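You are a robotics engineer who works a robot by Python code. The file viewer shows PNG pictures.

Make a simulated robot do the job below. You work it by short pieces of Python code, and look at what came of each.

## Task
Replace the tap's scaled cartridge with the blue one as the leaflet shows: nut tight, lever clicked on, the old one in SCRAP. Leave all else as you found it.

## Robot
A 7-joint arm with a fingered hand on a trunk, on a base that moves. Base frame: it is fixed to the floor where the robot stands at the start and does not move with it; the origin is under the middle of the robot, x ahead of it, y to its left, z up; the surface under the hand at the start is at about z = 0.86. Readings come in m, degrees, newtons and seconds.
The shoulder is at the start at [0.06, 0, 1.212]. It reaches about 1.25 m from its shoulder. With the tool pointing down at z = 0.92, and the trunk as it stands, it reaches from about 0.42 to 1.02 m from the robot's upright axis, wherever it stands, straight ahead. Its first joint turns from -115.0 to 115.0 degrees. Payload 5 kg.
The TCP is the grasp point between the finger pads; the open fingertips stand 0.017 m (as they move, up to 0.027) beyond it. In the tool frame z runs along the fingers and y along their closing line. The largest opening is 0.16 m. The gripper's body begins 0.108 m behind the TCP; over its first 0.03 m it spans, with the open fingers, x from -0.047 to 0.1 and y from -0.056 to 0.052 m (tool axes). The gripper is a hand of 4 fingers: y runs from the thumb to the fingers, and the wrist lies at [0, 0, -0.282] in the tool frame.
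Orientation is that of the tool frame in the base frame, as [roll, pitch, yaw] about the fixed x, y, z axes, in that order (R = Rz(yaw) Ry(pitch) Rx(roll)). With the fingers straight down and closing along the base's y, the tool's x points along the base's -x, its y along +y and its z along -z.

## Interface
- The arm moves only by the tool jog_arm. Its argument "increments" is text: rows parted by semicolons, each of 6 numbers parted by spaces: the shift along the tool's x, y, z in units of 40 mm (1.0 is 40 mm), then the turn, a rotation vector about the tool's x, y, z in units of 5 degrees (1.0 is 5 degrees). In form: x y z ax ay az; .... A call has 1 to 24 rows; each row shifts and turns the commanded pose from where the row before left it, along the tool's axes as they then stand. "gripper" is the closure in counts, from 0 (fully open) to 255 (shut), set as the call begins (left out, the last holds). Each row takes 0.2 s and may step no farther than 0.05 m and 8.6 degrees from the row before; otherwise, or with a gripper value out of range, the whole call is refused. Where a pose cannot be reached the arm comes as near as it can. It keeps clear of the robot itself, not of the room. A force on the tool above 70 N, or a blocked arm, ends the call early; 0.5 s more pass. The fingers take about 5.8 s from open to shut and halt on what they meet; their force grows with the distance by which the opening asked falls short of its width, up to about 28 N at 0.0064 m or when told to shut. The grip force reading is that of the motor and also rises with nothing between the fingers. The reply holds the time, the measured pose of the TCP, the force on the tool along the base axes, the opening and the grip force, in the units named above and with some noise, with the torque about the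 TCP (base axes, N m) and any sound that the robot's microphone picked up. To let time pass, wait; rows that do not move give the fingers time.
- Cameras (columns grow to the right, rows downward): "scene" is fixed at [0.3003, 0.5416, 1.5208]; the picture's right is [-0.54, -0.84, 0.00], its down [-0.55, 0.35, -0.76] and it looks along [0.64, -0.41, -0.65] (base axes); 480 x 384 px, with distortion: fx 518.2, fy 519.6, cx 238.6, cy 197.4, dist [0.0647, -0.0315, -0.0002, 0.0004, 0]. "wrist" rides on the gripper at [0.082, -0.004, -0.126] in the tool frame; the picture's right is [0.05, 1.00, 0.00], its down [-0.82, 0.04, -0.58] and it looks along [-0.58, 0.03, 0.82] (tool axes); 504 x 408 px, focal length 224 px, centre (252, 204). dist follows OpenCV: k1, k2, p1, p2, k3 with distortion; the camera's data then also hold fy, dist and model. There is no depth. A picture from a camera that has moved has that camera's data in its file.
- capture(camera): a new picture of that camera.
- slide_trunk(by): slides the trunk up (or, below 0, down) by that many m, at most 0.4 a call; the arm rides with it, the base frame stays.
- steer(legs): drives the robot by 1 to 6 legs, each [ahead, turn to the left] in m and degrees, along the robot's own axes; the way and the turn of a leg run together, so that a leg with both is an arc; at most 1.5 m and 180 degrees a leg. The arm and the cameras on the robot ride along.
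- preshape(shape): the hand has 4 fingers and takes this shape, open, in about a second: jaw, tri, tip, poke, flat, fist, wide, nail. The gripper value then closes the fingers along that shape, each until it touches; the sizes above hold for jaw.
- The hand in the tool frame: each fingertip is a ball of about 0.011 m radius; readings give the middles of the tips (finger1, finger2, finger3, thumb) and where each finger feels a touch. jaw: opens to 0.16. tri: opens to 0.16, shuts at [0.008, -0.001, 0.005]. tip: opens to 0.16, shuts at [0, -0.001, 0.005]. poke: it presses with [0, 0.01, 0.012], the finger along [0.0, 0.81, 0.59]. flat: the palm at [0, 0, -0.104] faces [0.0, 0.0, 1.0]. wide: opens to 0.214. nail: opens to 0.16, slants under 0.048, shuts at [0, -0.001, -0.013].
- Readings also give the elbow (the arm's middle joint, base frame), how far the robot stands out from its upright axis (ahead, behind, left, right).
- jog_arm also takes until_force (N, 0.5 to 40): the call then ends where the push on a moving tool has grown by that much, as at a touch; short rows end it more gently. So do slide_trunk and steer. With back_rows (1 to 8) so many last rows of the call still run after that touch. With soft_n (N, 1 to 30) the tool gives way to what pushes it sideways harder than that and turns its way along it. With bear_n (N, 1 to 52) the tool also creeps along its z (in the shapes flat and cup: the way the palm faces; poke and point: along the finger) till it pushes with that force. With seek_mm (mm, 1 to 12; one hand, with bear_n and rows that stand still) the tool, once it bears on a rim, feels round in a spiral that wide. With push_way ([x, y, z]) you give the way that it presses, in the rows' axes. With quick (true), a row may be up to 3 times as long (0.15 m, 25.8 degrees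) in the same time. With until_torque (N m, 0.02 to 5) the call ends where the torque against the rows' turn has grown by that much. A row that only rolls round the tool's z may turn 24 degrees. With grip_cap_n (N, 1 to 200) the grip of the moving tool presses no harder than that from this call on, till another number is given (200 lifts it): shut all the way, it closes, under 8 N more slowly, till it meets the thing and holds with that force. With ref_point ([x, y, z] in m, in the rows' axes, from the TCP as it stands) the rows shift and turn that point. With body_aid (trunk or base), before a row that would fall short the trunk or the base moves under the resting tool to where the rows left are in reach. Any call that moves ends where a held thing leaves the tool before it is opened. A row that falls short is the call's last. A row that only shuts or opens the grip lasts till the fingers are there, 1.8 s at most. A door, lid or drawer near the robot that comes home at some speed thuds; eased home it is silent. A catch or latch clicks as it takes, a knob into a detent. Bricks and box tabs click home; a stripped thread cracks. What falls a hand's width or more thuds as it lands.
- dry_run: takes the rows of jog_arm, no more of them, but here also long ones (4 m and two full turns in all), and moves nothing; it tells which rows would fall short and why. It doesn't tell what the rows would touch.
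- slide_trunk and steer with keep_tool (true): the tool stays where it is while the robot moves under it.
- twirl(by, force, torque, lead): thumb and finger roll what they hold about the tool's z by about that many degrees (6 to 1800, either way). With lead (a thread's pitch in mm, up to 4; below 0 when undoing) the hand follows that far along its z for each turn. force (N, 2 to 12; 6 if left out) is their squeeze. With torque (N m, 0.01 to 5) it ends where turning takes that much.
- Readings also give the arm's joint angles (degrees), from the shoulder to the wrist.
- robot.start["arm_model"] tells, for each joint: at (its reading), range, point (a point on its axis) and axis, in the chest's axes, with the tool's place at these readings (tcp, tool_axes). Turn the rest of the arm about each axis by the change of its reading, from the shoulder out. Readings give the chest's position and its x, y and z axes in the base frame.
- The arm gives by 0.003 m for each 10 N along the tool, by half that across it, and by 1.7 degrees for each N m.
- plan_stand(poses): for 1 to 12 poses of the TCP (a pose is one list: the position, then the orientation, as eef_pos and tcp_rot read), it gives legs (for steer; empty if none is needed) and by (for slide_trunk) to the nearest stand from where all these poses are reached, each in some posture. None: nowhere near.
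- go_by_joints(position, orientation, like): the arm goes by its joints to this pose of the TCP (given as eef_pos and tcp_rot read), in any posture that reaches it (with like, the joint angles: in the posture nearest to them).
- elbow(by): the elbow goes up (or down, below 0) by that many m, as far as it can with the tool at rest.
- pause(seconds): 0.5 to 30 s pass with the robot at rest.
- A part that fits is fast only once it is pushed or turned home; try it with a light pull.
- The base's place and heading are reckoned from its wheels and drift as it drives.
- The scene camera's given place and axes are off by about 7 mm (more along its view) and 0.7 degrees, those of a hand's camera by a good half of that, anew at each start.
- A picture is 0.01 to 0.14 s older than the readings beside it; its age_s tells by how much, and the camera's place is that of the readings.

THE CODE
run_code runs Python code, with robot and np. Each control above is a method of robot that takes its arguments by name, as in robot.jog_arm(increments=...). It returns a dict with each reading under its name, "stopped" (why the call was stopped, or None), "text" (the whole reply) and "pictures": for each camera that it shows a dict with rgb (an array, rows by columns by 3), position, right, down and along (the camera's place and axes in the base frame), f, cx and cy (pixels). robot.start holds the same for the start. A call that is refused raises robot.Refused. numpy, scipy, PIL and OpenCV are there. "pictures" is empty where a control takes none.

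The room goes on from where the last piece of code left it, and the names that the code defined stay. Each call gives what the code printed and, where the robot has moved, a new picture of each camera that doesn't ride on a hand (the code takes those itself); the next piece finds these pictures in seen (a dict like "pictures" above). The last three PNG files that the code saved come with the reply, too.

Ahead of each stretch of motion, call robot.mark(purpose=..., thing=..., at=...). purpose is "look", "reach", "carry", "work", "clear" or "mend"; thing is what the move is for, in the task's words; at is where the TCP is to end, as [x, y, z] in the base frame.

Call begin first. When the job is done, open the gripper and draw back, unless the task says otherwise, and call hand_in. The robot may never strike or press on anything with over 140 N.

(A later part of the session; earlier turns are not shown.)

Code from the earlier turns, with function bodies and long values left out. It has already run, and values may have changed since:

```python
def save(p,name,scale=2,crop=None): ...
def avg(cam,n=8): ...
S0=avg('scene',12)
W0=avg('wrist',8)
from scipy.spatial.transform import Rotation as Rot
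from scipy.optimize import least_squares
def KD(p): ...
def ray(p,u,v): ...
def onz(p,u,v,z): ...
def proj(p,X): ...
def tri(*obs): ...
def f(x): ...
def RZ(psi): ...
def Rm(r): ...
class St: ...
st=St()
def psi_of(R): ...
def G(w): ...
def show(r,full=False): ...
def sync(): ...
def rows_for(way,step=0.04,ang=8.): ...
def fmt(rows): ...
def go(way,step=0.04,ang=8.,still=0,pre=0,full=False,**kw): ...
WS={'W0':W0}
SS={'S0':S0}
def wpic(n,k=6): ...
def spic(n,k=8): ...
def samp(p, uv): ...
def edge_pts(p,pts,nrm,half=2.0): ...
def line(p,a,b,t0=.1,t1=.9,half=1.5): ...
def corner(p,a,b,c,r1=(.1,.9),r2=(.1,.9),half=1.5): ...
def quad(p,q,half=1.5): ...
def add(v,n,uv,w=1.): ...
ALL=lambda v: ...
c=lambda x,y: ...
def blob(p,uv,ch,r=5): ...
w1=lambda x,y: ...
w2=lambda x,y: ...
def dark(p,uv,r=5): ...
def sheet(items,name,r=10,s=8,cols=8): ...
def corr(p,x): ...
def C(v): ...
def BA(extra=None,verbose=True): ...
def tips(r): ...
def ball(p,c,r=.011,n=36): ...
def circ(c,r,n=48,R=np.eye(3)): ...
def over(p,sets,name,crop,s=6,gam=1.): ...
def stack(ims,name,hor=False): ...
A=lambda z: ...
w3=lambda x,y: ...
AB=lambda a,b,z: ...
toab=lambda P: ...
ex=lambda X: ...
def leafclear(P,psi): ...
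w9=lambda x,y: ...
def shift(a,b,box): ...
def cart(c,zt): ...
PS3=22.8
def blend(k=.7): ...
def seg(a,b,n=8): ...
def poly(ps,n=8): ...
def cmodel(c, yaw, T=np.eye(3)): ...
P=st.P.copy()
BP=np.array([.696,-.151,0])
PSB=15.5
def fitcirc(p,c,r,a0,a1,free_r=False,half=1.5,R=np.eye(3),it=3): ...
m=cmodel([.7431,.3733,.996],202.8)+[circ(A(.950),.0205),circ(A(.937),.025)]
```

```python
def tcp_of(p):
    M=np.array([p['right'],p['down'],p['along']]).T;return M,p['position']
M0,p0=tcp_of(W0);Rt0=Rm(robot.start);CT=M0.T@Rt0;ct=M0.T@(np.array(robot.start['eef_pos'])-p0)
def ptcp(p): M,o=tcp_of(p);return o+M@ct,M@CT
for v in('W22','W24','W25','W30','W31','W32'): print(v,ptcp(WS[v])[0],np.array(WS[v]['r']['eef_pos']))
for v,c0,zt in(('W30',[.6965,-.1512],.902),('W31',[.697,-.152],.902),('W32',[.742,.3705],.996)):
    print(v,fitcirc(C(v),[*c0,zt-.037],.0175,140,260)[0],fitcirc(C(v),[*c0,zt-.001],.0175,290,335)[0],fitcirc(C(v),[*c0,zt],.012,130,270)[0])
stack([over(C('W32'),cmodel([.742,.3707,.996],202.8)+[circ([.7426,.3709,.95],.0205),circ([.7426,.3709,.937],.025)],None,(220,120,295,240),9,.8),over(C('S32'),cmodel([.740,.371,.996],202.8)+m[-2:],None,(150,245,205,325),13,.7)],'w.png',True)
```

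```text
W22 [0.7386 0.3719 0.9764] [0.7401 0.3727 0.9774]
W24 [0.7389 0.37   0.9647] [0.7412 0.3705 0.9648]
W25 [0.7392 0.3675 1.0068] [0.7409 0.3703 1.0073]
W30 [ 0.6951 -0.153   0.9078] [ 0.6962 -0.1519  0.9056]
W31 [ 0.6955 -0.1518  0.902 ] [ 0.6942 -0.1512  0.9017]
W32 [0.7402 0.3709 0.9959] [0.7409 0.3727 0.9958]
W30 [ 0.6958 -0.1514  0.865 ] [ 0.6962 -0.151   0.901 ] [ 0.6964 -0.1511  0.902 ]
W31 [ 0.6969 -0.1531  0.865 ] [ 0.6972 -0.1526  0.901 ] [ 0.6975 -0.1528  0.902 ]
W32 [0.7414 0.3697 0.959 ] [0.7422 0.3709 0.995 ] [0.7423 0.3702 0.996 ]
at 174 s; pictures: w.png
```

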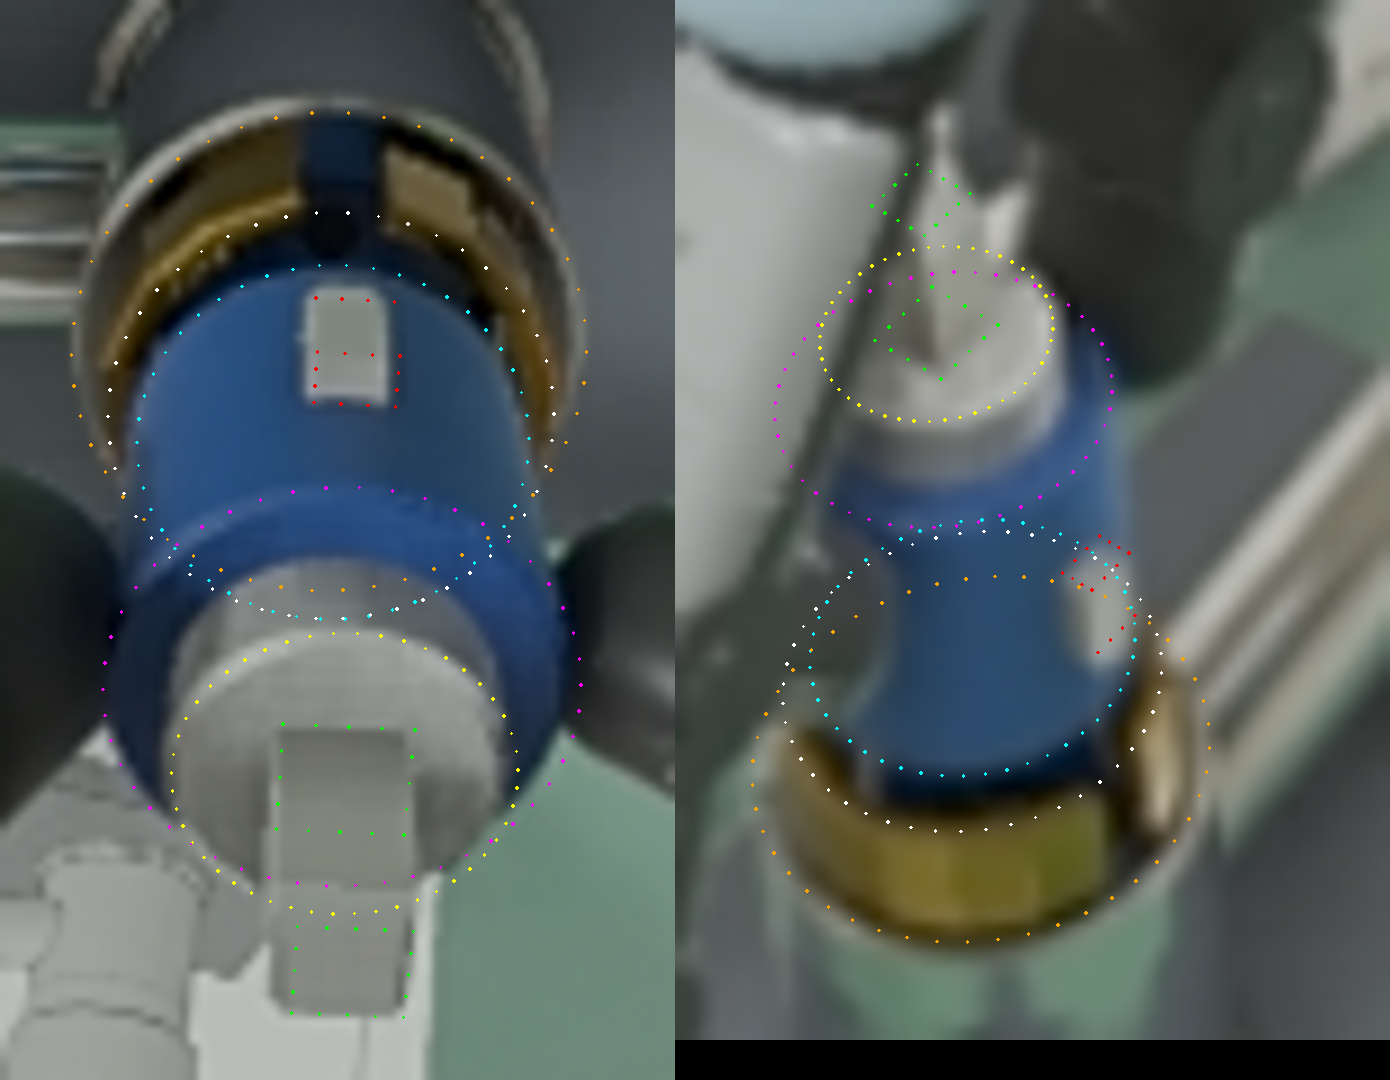

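```python
st.P[2]=.996; P=st.P+[.0007,.0007,0]
go([(P-[0,0,.002],PS3),(P-[0,0,.036],PS3,.002)],until_force=4)
wpic('W33');spic('S33')
stack([over(C('W33'),[],None,(215,120,305,245),7,.8),over(C('W24'),[],None,(215,120,305,245),7,.7),over(C('S33'),cmodel(A(.9625),202.8)[:2],None,(150,255,205,325),10,.7)],'w.png',True)
```

```text
time_s: 178.8 | eef_pos: [0.7399, 0.3732, 0.9637] | tcp_rot: [180.0, -0.2, -156.9] | force: [-0.3, -1.3, 1.8] | ft_torque: [0.0, 0.05, 0.01] | width: 0.032 | gripper_force: 10.7 | fingertips: [[0.0299, 0.0958, 0.0046], [0.0002, 0.0244, 0.0057], [-0.0303, 0.0995, 0.003], [0.0003, -0.0275, 0.0041]] | touch: [-, [-0.0011, 0.0177, 0.0069], -, [-0.0012, -0.019, 0.0041]] | joint angles: [-14.1, 50.2, 23.3, 82.9, -22.7, 51.7, -68.9] | joints allow a turn about the tool's z of: [290.0, -120.0] | stopped in row 18: the force on the tool changed by as much as was asked; the commanded pose now lies on the row's line, as far along as the tool got | psi 23.1 | stopped stopped in row 18: the force on the tool changed by as much as was asked; the commanded pose now lies on the row's line, as far along as the tool got
at 179 s; pictures: scene, w.png
```

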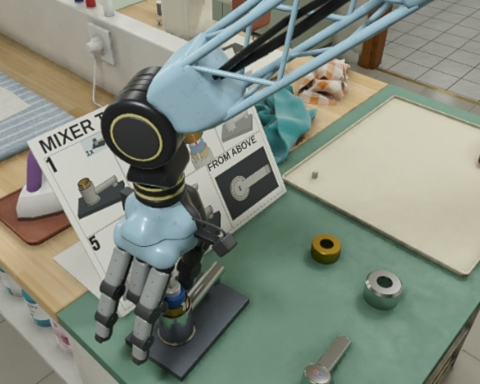

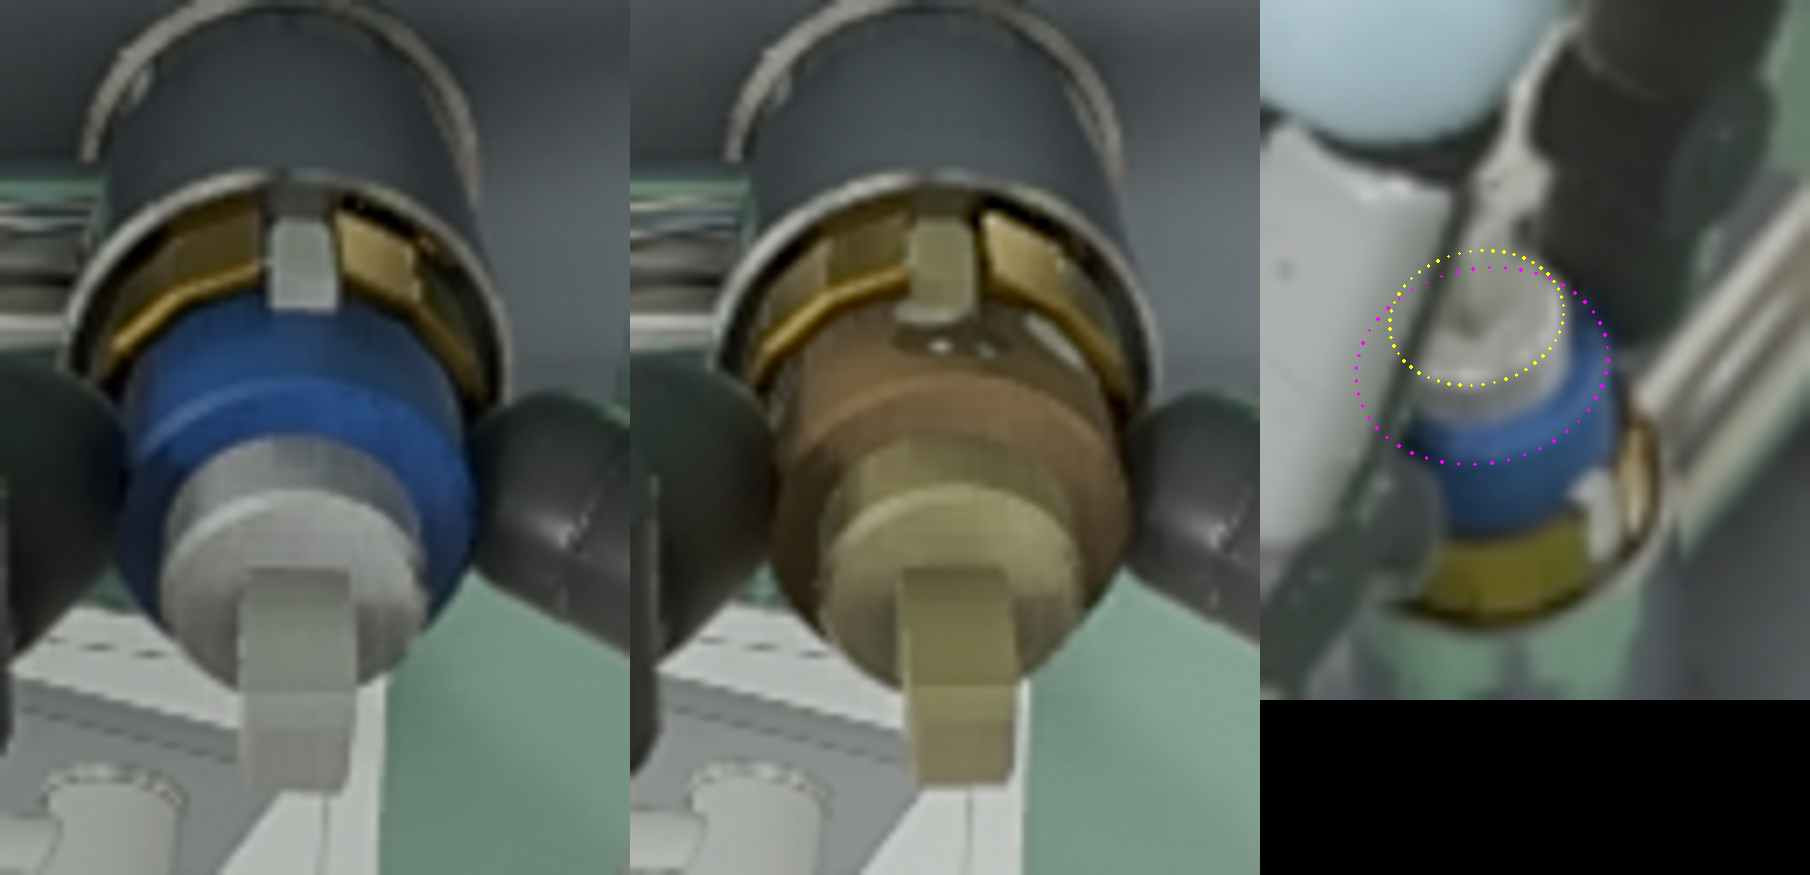

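```python
n1=fitcirc(C('W21'),[.757,.070,.8855],.0125,0,360,True,half=2.5);n2=fitcirc(C('S26'),[.757,.070,.8855],.0125,0,360,True);print(n1,n2)
NC=np.r_[(n1[0][:2]+n2[0][:2])/2,0]
P=st.P.copy()
robot.mark(purpose='clear',thing='blue cartridge',at=A(1.02).tolist())
go([(P+[0,0,.001],PS3)],gripper=G(.07),still=3)
wpic('W34')
robot.mark(purpose='reach',thing='nut',at=(NC+[0,0,.881]).tolist())
PSN=60.
go([(A(1.02),PS3,.028),([.743,.33,1.028],PS3+4),([.752,.16,.99],PSN-10),(NC+[0,0,.93],PSN),(NC+[0,0,.888],PSN,.021)],still=2)
wpic('W35');spic('S35')
print(fitcirc(C('W35'),NC+[0,0,.8855],.0125,0,360,True,half=2.5),ptcp(WS['W35'])[0])
m=cmodel(A(.9625),202.8);m=[m[0],m[1],m[4]]
stack([over(C('W35'),[circ(NC+[0,0,.8855],.0245),circ(NC+[0,0,.8855],.0125),circ(NC+[0,0,.86],.0255)],None,(190,120,330,245),5,.8)]+[over(C(v),m,None,(152,268,197,325),12,.7) for v in('S20','S35')],'w.png',True)
```

```text
(array([0.756 , 0.0695, 0.8855]), np.float64(0.012058796760514344)) (array([0.7536, 0.0707, 0.8855]), np.float64(0.012144617113190004))
time_s: 180.1 | eef_pos: [0.74, 0.3734, 0.9638] | tcp_rot: [179.9, -0.2, -157.6] | force: [-0.1, -0.3, 0.0] | mean force: [-0.04, -0.1, 0.13] | ft_torque: [-0.01, 0.01, 0.02] | width: 0.0666 | gripper_force: 0.1 | fingertips: [[0.0301, 0.1196, -0.0107], [0.0004, 0.0439, 0.0061], [-0.0302, 0.1199, -0.0112], [-0.0002, -0.0464, 0.0044]] | joint angles: [-14.1, 50.2, 23.2, 82.9, -22.6, 51.7, -68.5] | joints allow a turn about the tool's z of: [290.0, -120.0] | psi 22.4 | stopped None
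  err mm [ 0.1  0.2 -0.9]
time_s: 183.5 | eef_pos: [0.754, 0.0708, 0.888] | tcp_rot: [-179.9, 0.0, -120.3] | force: [0.1, -1.1, -0.3] | mean force: [0.07, -0.35, -0.68] | ft_torque: [-0.01, 0.02, -0.02] | width: 0.0696 | gripper_force: 0.0 | fingertips: [[0.0295, 0.1219, -0.0128], [0.0005, 0.0453, 0.0064], [-0.0296, 0.1245, -0.0151], [0.0003, -0.0484, 0.0046]] | joint angles: [14.1, 50.9, 28.1, 97.5, -34.3, 40.3, -117.8] | joints allow a turn about the tool's z of: [360.0, -70.0] | psi 59.7 | stopped None
  err mm [-0.7856  0.6981  0.    ]
(array([0.7563, 0.0678, 0.8855]), np.float64(0.012099365647364305)) [0.7527 0.0707 0.8874]
at 184 s; pictures: scene, w.png
```

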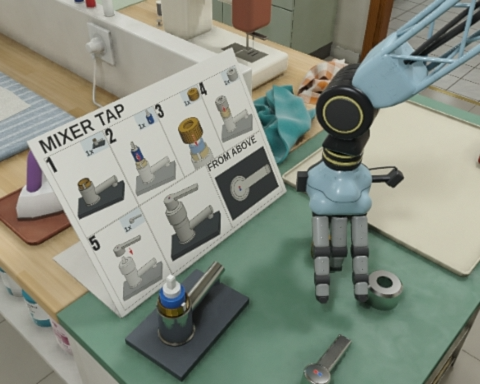

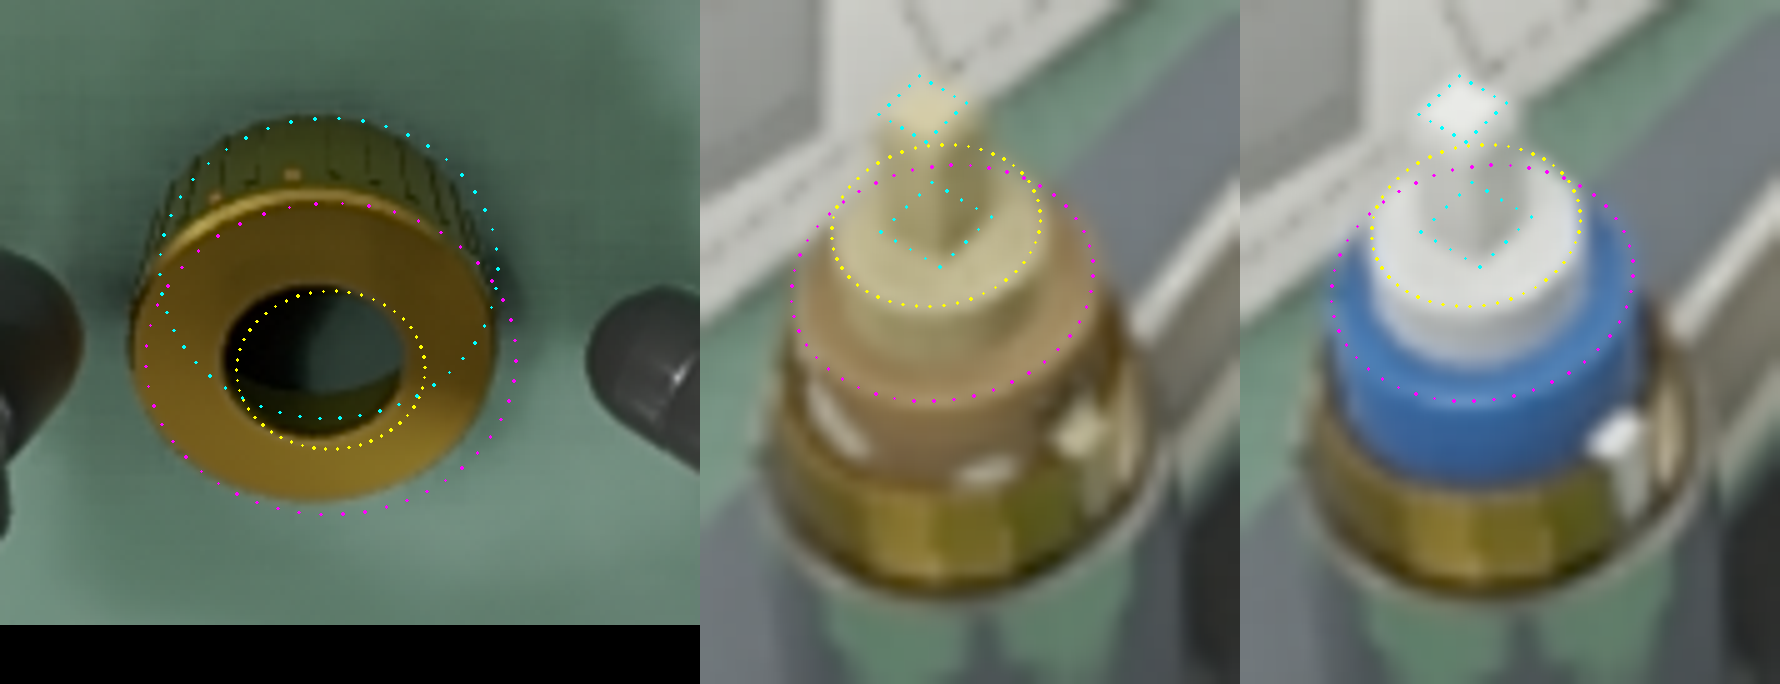

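```python
vs=[v for v in WS if 'r' in WS[v]]
CT=Rot.from_matrix([tcp_of(WS[v])[0].T@Rm(WS[v]['r']) for v in vs]).mean().as_matrix()
cts=np.array([tcp_of(WS[v])[0].T@(np.array(WS[v]['r']['eef_pos'])-WS[v]['position']) for v in vs]);ct=cts.mean(0);print(-CT.T@ct,cts.std(0))
def intool(v,Xw): o,R=ptcp(WS[v]);return R.T@(np.array(Xw)-o)
nc=fitcirc(C('W35'),[.7563,.0678,.8855],.012,0,360)[0];d=intool('W35',nc);print(d)
print('in hand earlier',intool('W20',fitcirc(C('W20'),[.757,.070,.8855],.012,0,360,half=3)[0]))
dw=st.R@np.array([d[0],d[1],0]); PSN=45.
tgt=st.P+dw; tgt[2]=.8805
go([(tgt,PSN)],ang=5)
go([],gripper=255,grip_cap_n=14,still=2)
wpic('W36');nc=fitcirc(C('W36'),[.7563,.0678,.8855],.012,0,360,half=3)[0];print(intool('W36',nc))
over(C('W36'),[circ(nc,.0245),circ(nc,.012),circ(nc-[0,0,.0255],.0255)],'w.png',(190,120,330,245),6,.8);
```

```text
[ 0.0815 -0.005  -0.1251] [0.0008 0.001  0.0009]
[ 0.0017 -0.0049  0.0017]
in hand earlier [ 0.0002 -0.0016 -0.0066]
time_s: 184.6 | eef_pos: [0.7567, 0.0659, 0.8805] | tcp_rot: [-180.0, 0.1, -135.3] | force: [0.7, -0.6, -0.2] | ft_torque: [0.05, 0.05, 0.02] | width: 0.0696 | gripper_force: 0.1 | fingertips: [[0.0295, 0.1219, -0.0128], [0.0005, 0.0453, 0.0064], [-0.0296, 0.1245, -0.0151], [0.0003, -0.0484, 0.0046]] | joint angles: [12.1, 50.8, 24.5, 96.9, -30.6, 39.0, -106.0] | joints allow a turn about the tool's z of: [350.0, -90.0] | psi 44.7 | stopped None
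  err mm [-1.4872 -0.2462  0.    ]
time_s: 186.7 | eef_pos: [0.757, 0.0662, 0.8797] | tcp_rot: [-180.0, 0.1, -135.2] | force: [0.3, 0.3, 0.6] | mean force: [-0.14, -0.03, 0.22] | ft_torque: [-0.02, 0.02, 0.01] | width: 0.0461 | gripper_force: 14.3 | fingertips: [[0.0301, 0.1068, -0.0012], [-0.0004, 0.0342, 0.0061], [-0.0298, 0.1056, -0.0006], [0.0006, -0.0331, 0.0042]] | touch: [-, [-0.0004, 0.0261, 0.0065], -, [-0.0009, -0.0234, 0.0043]] | joint angles: [12.0, 50.9, 24.5, 96.9, -30.6, 38.9, -106.1] | joints allow a turn about the tool's z of: [350.0, -90.0] | psi 44.8 | stopped None
  err mm [-1.1872  0.0538 -0.8   ]
[-0.0015 -0.0002 -0.0052]
at 187 s; pictures: scene, w.png
```

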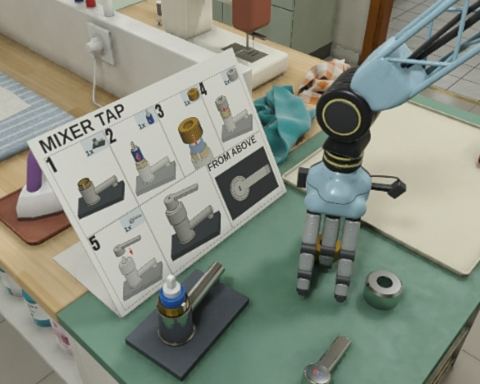

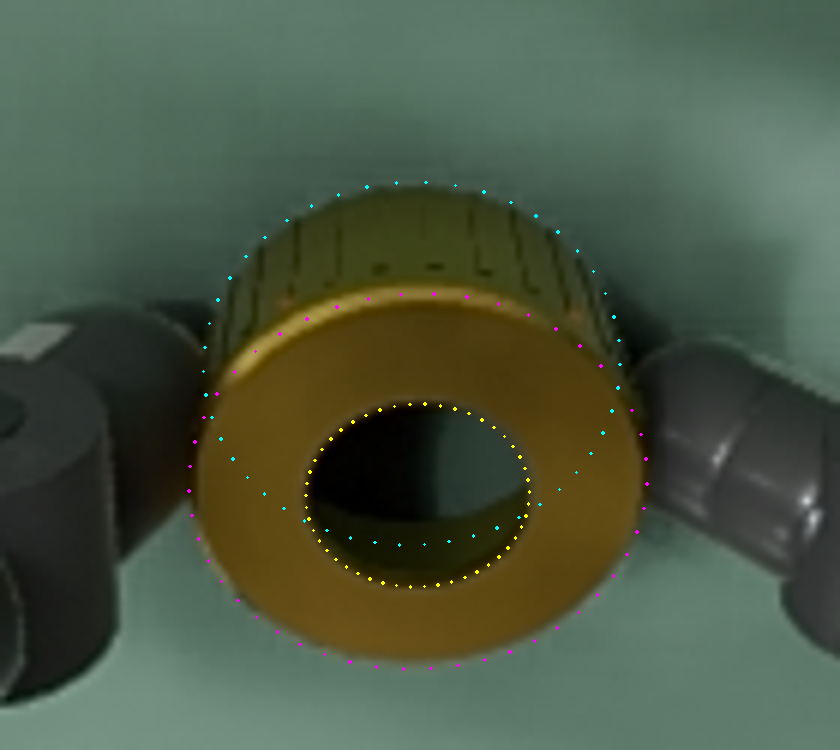

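```python
NH=np.array([-.0015,.0002,0]);PST=128.
robot.mark(purpose='carry',thing='nut',at=A(.967).tolist())
blend(.4);P=st.P.copy();off=-RZ(PST)@NH
go([(P+[0,0,.03],PSN,.015),([.753,.12,.97],PSN+20),([.748,.22,1.02],PSN+50),([.742,.34,1.034],PST-5),(A(1.026)+off,PST),(A(.988)+off,PST,.013)],still=2)
wpic('W37');spic('S37')
def nutrel(v,zt):
    nc=fitcirc(C(v),A(zt),.012,0,360,half=3)[0];sh=fitcirc(C(v),A(.937),.025,psi_of(st.R)+100,psi_of(st.R)+260,half=2.5)[0];return nc,sh
zt=st.r['eef_pos'][2]+.0058
print(nutrel('W37',zt),nutrel('W18',.976)); print(fitcirc(C('S37'),A(zt),.012,0,360)[0],fitcirc(C('S37'),A(zt-.001),.025,-100,60)[0],fitcirc(C('S18'),A(.975),.025,-100,60)[0])
sets=[circ(A(zt),.0245),circ(A(zt),.012),circ(A(zt-.0255),.025),circ(A(.937),.025)]
stack([over(C('W37'),sets,None,(200,115,310,245),7,.8),over(C('S37'),sets,None,(145,255,205,325),13,.7)],'w.png',True)
```

```text
time_s: 190.7 | eef_pos: [0.7417, 0.3696, 0.9889] | tcp_rot: [-179.8, 0.2, -52.2] | force: [0.0, -0.6, -2.2] | mean force: [0.4, -0.39, -1.5] | ft_torque: [-0.01, -0.01, 0.04] | width: 0.0461 | gripper_force: 13.7 | fingertips: [[0.0304, 0.1079, -0.0019], [-0.0004, 0.0342, 0.0061], [-0.03, 0.094, 0.0035], [0.0006, -0.0331, 0.0042]] | touch: [-, [0.0001, 0.0258, 0.006], -, [-0.0019, -0.0245, 0.0044]] | joint angles: [-1.0, 55.3, 46.0, 82.9, -42.9, 60.2, -161.5] | joints allow a turn about the tool's z of: [360.0, -20.0] | psi 127.8 | stopped None
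  err mm [ 0.0004 -0.5633  0.9   ]
(array([0.7414, 0.3683, 0.9947]), array([0.7413, 0.3714, 0.937 ])) (array([0.7407, 0.369 , 0.976 ]), array([0.7404, 0.3706, 0.937 ]))
[0.736  0.3712 0.9947] [0.7362 0.3708 0.9937] [0.7409 0.3696 0.975 ]
at 191 s; pictures: scene, w.png
```

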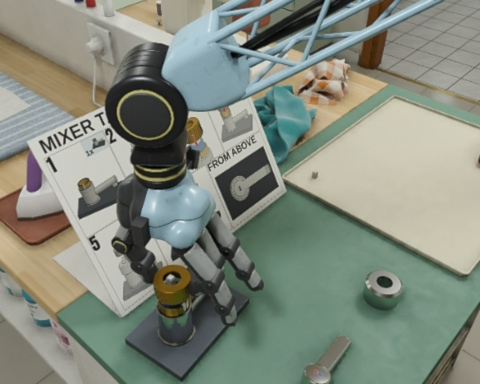

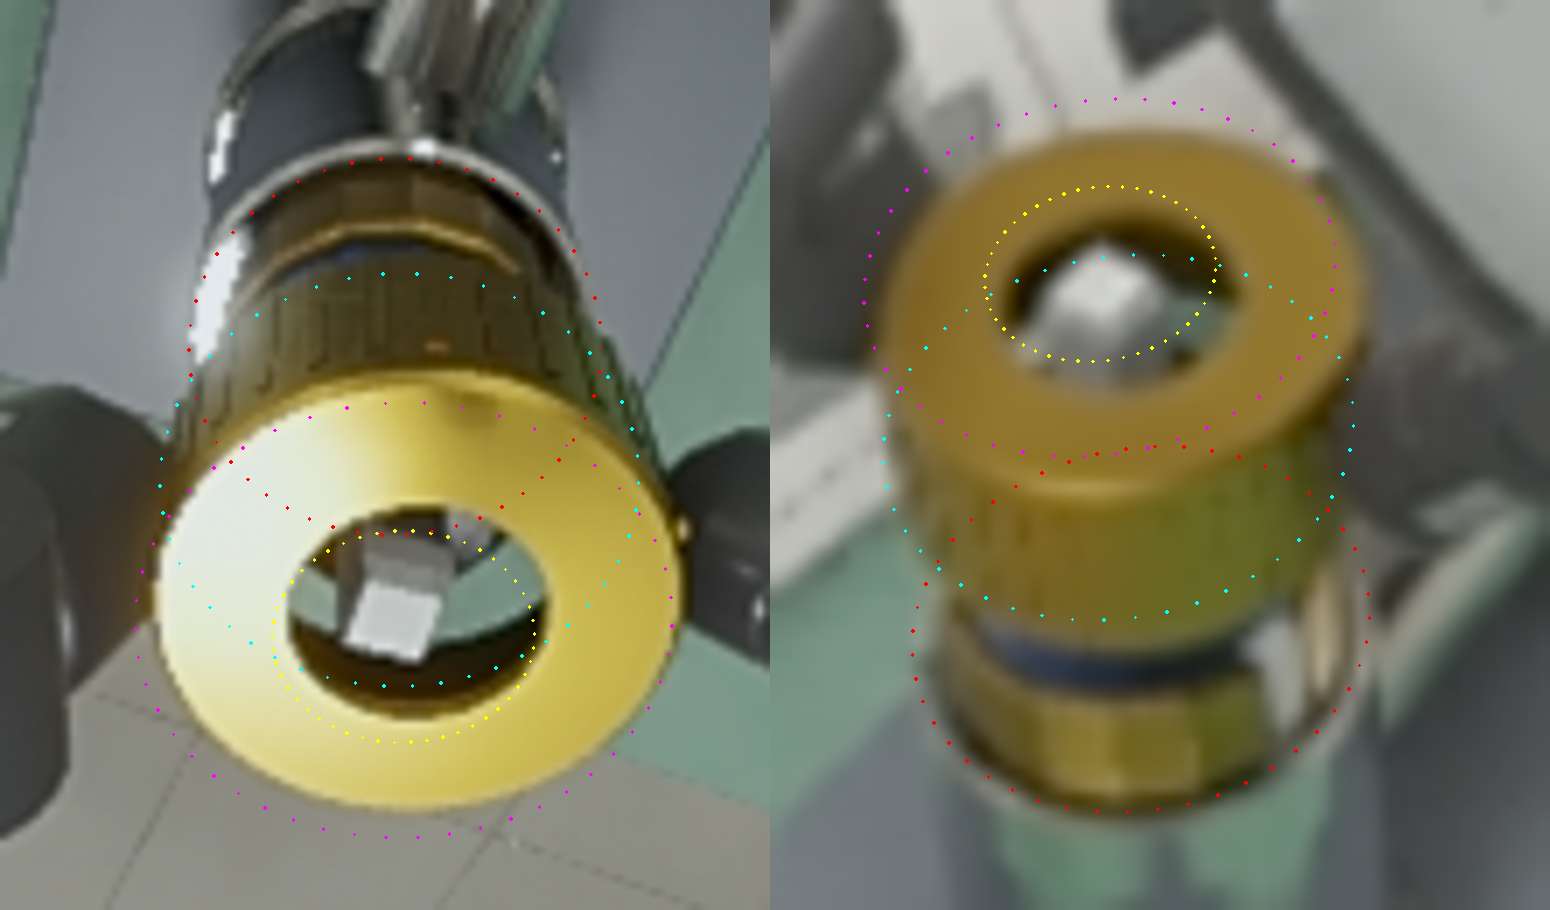

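```python
hw=proj(C('W37'),fitcirc(C('W37'),[.7414,.3683,zt],.012,0,360)[0])[0]
cs=onz(C('S37'),145+354/13,255+303/13,zt);hs=proj(C('S37'),fitcirc(C('S37'),cs,.0122,0,360,half=1)[0])[0]
h,r1=tri((C('W37'),*hw),(C('S37'),*hs));s_,r2=tri((C('W37'),200+392/7,115+618/7),(C('S37'),145+333/13,255+280/13));print(h,r1,s_,r2,h-s_)
```

```text
[0.7394 0.3701 0.9908] [array([ 0.2611, -0.0905]), array([-0.1327, -0.0154])] [0.7419 0.3709 0.9922] [array([ 0.4619, -0.1594]), array([-0.2313, -0.0305])] [-0.0025 -0.0007 -0.0014]
at 191 s; pictures: none, as the robot has not moved
```

```python
P=st.P+[.0024,.0008,0]
go([(P-[0,0,.004],PST),(P-[0,0,.024],PST,.0015)],until_force=3.5)
def nutz(tag):
    wpic('W'+tag);spic('S'+tag);p=C('S'+tag)
    best=[]
    for z in np.arange(.963,.980,.0005):
        t=np.radians(np.linspace(-70,40,40));U=np.c_[np.cos(t),np.sin(t),0*t]
        best.append((np.median(np.linalg.norm(samp(p,proj(p,A(z)+.0255*U))-samp(p,proj(p,A(z)+.0240*U)),axis=1)),z))
    return max(best)[1]
print(nutz('38'))
sets=[circ(A(.972),.0245),circ(A(.9725),.012)]
stack([over(C('W38'),[],None,(200,115,310,245),6,.8)]+[over(C(v),sets,None,(148,262,202,325),10,.7) for v in('S38','S17')],'w.png',True)
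```

```text
time_s: 194.0 | eef_pos: [0.7443, 0.3704, 0.9674] | tcp_rot: [-179.9, 0.2, -52.2] | force: [-0.5, -0.8, -0.8] | ft_torque: [-0.04, 0.11, -0.02] | width: 0.0462 | gripper_force: 14.4 | fingertips: [[0.0304, 0.1079, -0.0019], [-0.0004, 0.0342, 0.0061], [-0.03, 0.094, 0.0035], [0.0, -0.033, 0.0031]] | touch: [-, [-0.0002, 0.0259, 0.0059], -, [-0.0004, -0.0234, 0.0034]] | joint angles: [-1.6, 56.8, 45.1, 82.6, -43.6, 59.0, -161.2] | joints allow a turn about the tool's z of: [360.0, -20.0] | stopped in row 14: the force on the tool changed by as much as was asked; the commanded pose now lies on the row's line, as far along as the tool got | psi 127.8 | stopped stopped in row 14: the force on the tool changed by as much as was asked; the commanded pose now lies on the row's line, as far along as the tool got
0.9704999999999991
at 194 s; pictures: scene, w.png
```

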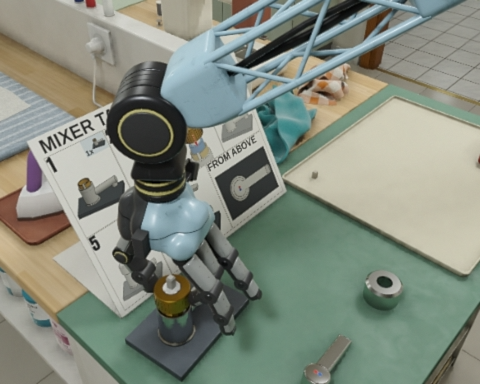

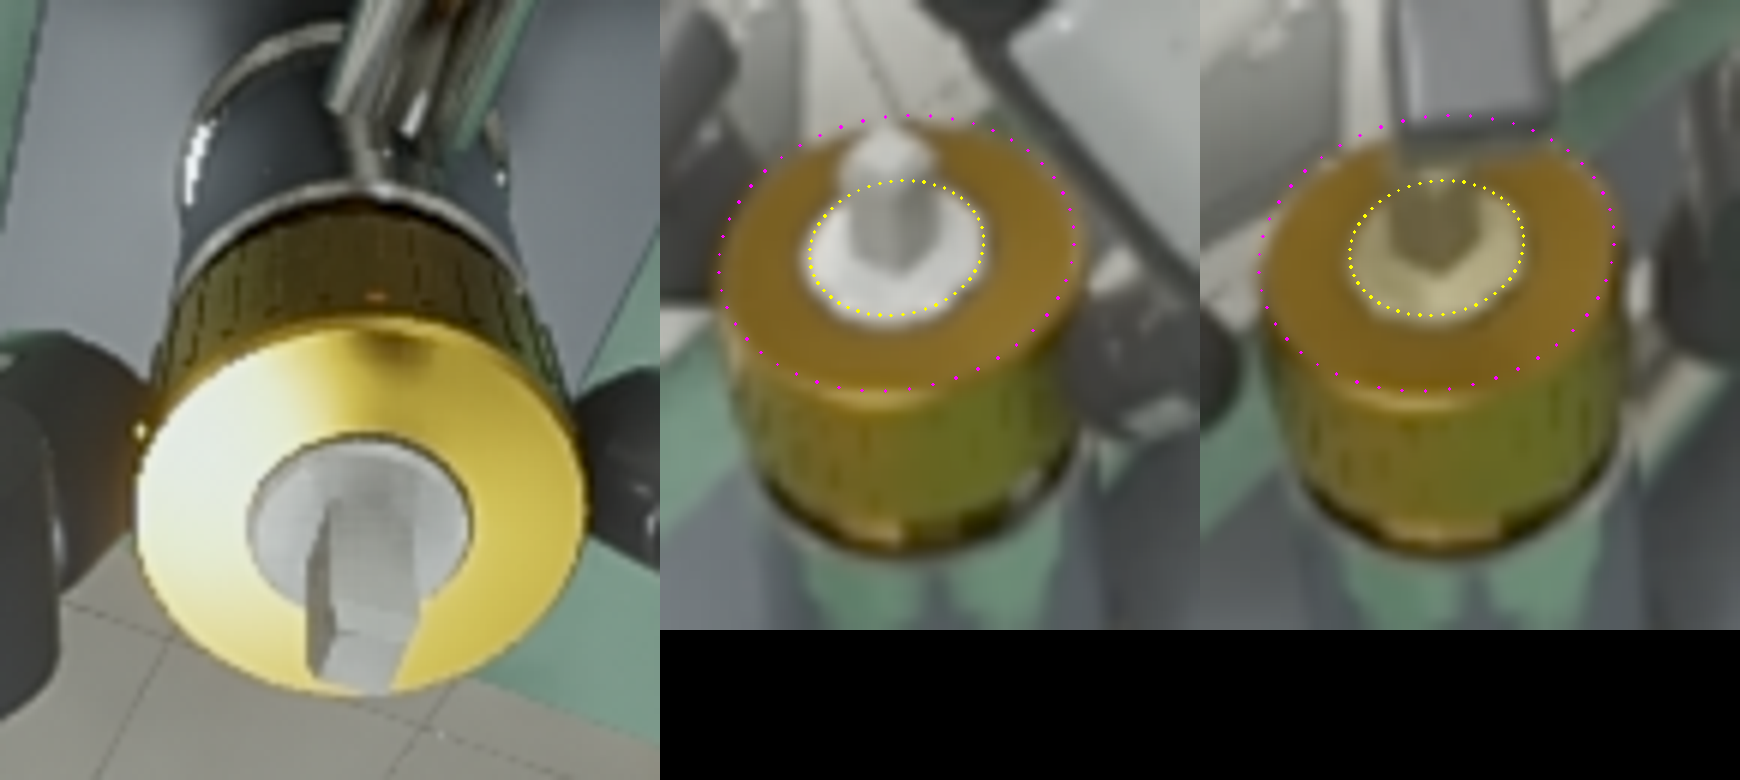

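```python
robot.mark(purpose='work',thing='nut',at=A(.962).tolist())
def roll(deg,per,**kw):
    n=int(np.ceil(abs(deg)/per));rows=[[0,0,0,0,0,deg/n/5]]*n+[[0]*6]*kw.pop('still',0)
    r=robot.jog_arm(increments=fmt(rows),**kw);show(r);return r
roll(160,8,bear_n=3,until_torque=.35,ref_point=[-.0027,.001,0],still=2);sync()
print(nutz('39'))
sets=[circ(A(.9705),.0245),circ(A(.9725),.012)]
stack([over(C('W39'),[],None,(200,115,310,245),6,.8),over(C('W17'),[],None,(200,115,310,245),6,.8)]+[over(C(v),sets,None,(148,262,202,325),9,.7) for v in('S39',)],'w.png',True)
```

```text
time_s: 198.7 | eef_pos: [0.7382, 0.3732, 0.9675] | tcp_rot: [179.9, 0.1, 147.9] | force: [-0.8, -1.0, 0.5] | mean force: [-0.96, -1.2, 1.2] | ft_torque: [0.0, -0.02, 0.01] | width: 0.0463 | gripper_force: 13.7 | fingertips: [[0.0304, 0.1079, -0.0019], [0.0005, 0.0326, 0.0065], [-0.03, 0.094, 0.0035], [-0.0003, -0.0337, 0.0031]] | touch: [-, [0.0005, 0.0259, 0.0056], -, [-0.0015, -0.0235, 0.003]] | joint angles: [-22.6, 47.8, 9.7, 83.4, -9.5, 49.4, -22.5] | joints allow a turn about the tool's z of: [240.0, -180.0] | psi -32.1 | stopped None
0.9704999999999991
at 199 s; pictures: scene, w.png
```

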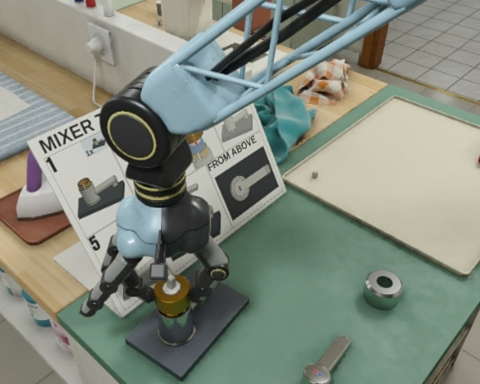

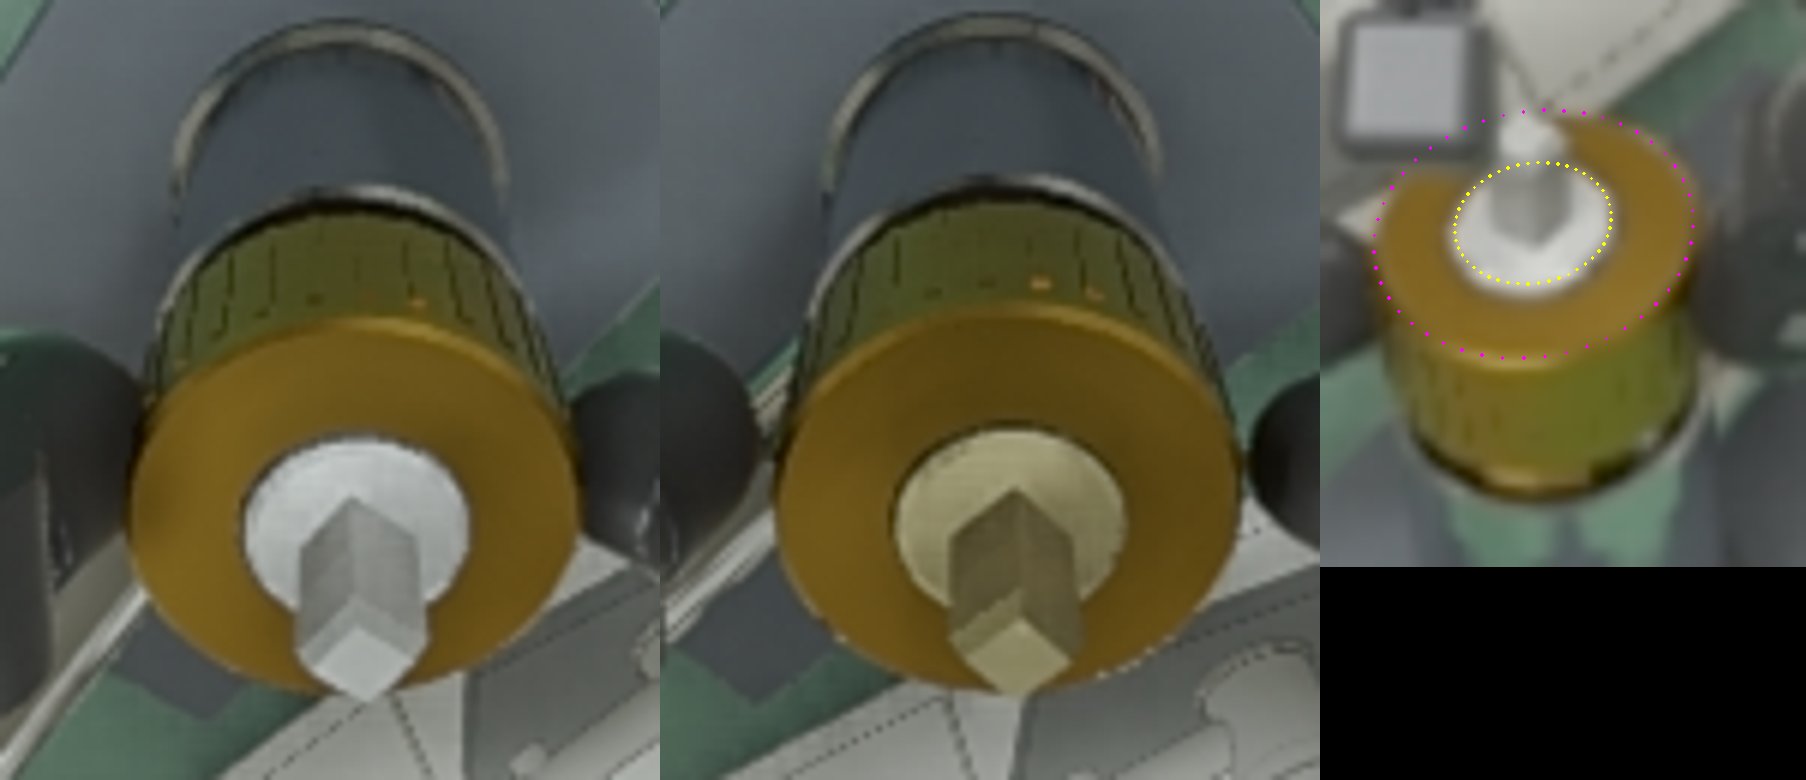

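```python
def nutz2(v):
    p=C(v);t=np.radians(np.linspace(125,200,50));U=np.c_[np.cos(t),np.sin(t),0*t];zs=np.arange(.960,.978,.0001)
    sc=[samp(p,proj(p,A(z)+.0245*U))[:,0].mean() for z in zs];return round(zs[int(np.argmax(sc))],4)
print({v:nutz2(v) for v in('S12','S14','S15','S16','S17','S18','S38','S39')})
roll(96,8,bear_n=3,until_torque=.35,ref_point=[-.0027,.001,0]);sync();spic('S40');print(nutz2('S40'))
def regrip(z,cap=10,to=130):
    go([(A(z),psi_of(st.R))],gripper=G(.064),still=2)
    ps=psi_of(st.R); roll(-(to-ps),23.9); st.R=RZ(to)
    go([],gripper=255,grip_cap_n=cap,still=1)
if not st.r['stopped']:
    regrip(.966);wpic('W41');spic('S41');print(nutz2('S41'),'leaflet',shift(S0,SS['S41'],(25,120,90,200)))
    stack([over(C('W41'),[],None,(190,115,320,245),6,.8),over(C('S41'),sets,None,(148,262,202,325),9,.7)],'w.png',True)
```

```text
{'S12': np.float64(0.9663), 'S14': np.float64(0.9661), 'S15': np.float64(0.9661), 'S16': np.float64(0.9657), 'S17': np.float64(0.9695), 'S18': np.float64(0.9777), 'S38': np.float64(0.971), 'S39': np.float64(0.9702)}
time_s: 201.6 | eef_pos: [0.7418, 0.3745, 0.9661] | tcp_rot: [-179.8, 0.1, 51.7] | force: [-2.0, -3.9, 1.5] | ft_torque: [-0.05, -0.05, 0.04] | width: 0.0467 | gripper_force: 14.3 | fingertips: [[0.0304, 0.1079, -0.0019], [0.0005, 0.0326, 0.0065], [-0.03, 0.094, 0.0035], [-0.0003, -0.0337, 0.0031]] | touch: [-, [0.0002, 0.0263, 0.0057], -, [-0.0015, -0.0238, 0.0031]] | joint angles: [-36.8, 48.7, -12.8, 82.3, 12.6, 50.5, 58.5] | joints allow a turn about the tool's z of: [140.0, -270.0] | psi -128.3 | stopped None
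0.967
time_s: 202.6 | eef_pos: [0.742, 0.373, 0.9652] | tcp_rot: [179.6, 0.1, 51.7] | force: [-0.1, 0.2, 0.1] | mean force: [-0.13, 1.26, 1.2] | ft_torque: [0.03, -0.02, -0.02] | width: 0.0585 | gripper_force: 0.2 | fingertips: [[0.0299, 0.1124, -0.004], [-0.0009, 0.0392, 0.0059], [-0.0298, 0.1022, 0.0016], [-0.0001, -0.0404, 0.0047]] | joint angles: [-37.0, 48.5, -13.1, 83.0, 12.3, 49.8, 58.6] | joints allow a turn about the tool's z of: [140.0, -270.0] | psi -128.3 | stopped None
  err mm [ 1.3815  1.7778 -0.8   ]
time_s: 205.6 | eef_pos: [0.743, 0.372, 0.9664] | tcp_rot: [-179.8, -0.4, -49.6] | force: [-0.6, 0.3, -0.2] | ft_torque: [0.01, 0.02, 0.0] | width: 0.064 | gripper_force: 0.0 | fingertips: [[0.0303, 0.1249, -0.0147], [0.0005, 0.0412, 0.0059], [-0.0302, 0.1247, -0.0149], [0.0004, -0.0438, 0.0041]] | joint angles: [-1.6, 56.8, 45.5, 83.1, -44.7, 58.8, -162.7] | joints allow a turn about the tool's z of: [360.0, -20.0] | psi 130.4 | stopped None
time_s: 208.0 | eef_pos: [0.7428, 0.3722, 0.966] | tcp_rot: [-179.9, -0.3, -50.1] | force: [-1.0, -1.7, -2.1] | mean force: [-0.32, -0.22, -0.16] | ft_torque: [-0.01, 0.07, 0.06] | width: 0.0452 | gripper_force: 9.5 | fingertips: [[0.0299, 0.0962, 0.0034], [0.0002, 0.0329, 0.0062], [-0.0309, 0.1021, 0.0019], [0.0003, -0.0348, 0.0046]] | touch: [-, [-0.0009, 0.0253, 0.0052], -, [0.0009, -0.0251, 0.0044]] | joint angles: [-1.7, 56.8, 45.4, 83.1, -44.5, 58.8, -162.4] | joints allow a turn about the tool's z of: [360.0, -20.0] | psi 129.9 | stopped None
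  err mm [2.1815 0.9778 0.    ]
0.9696 leaflet (array([-0., -0.], dtype=float32), 1.0)
at 208 s; pictures: scene, w.png
```

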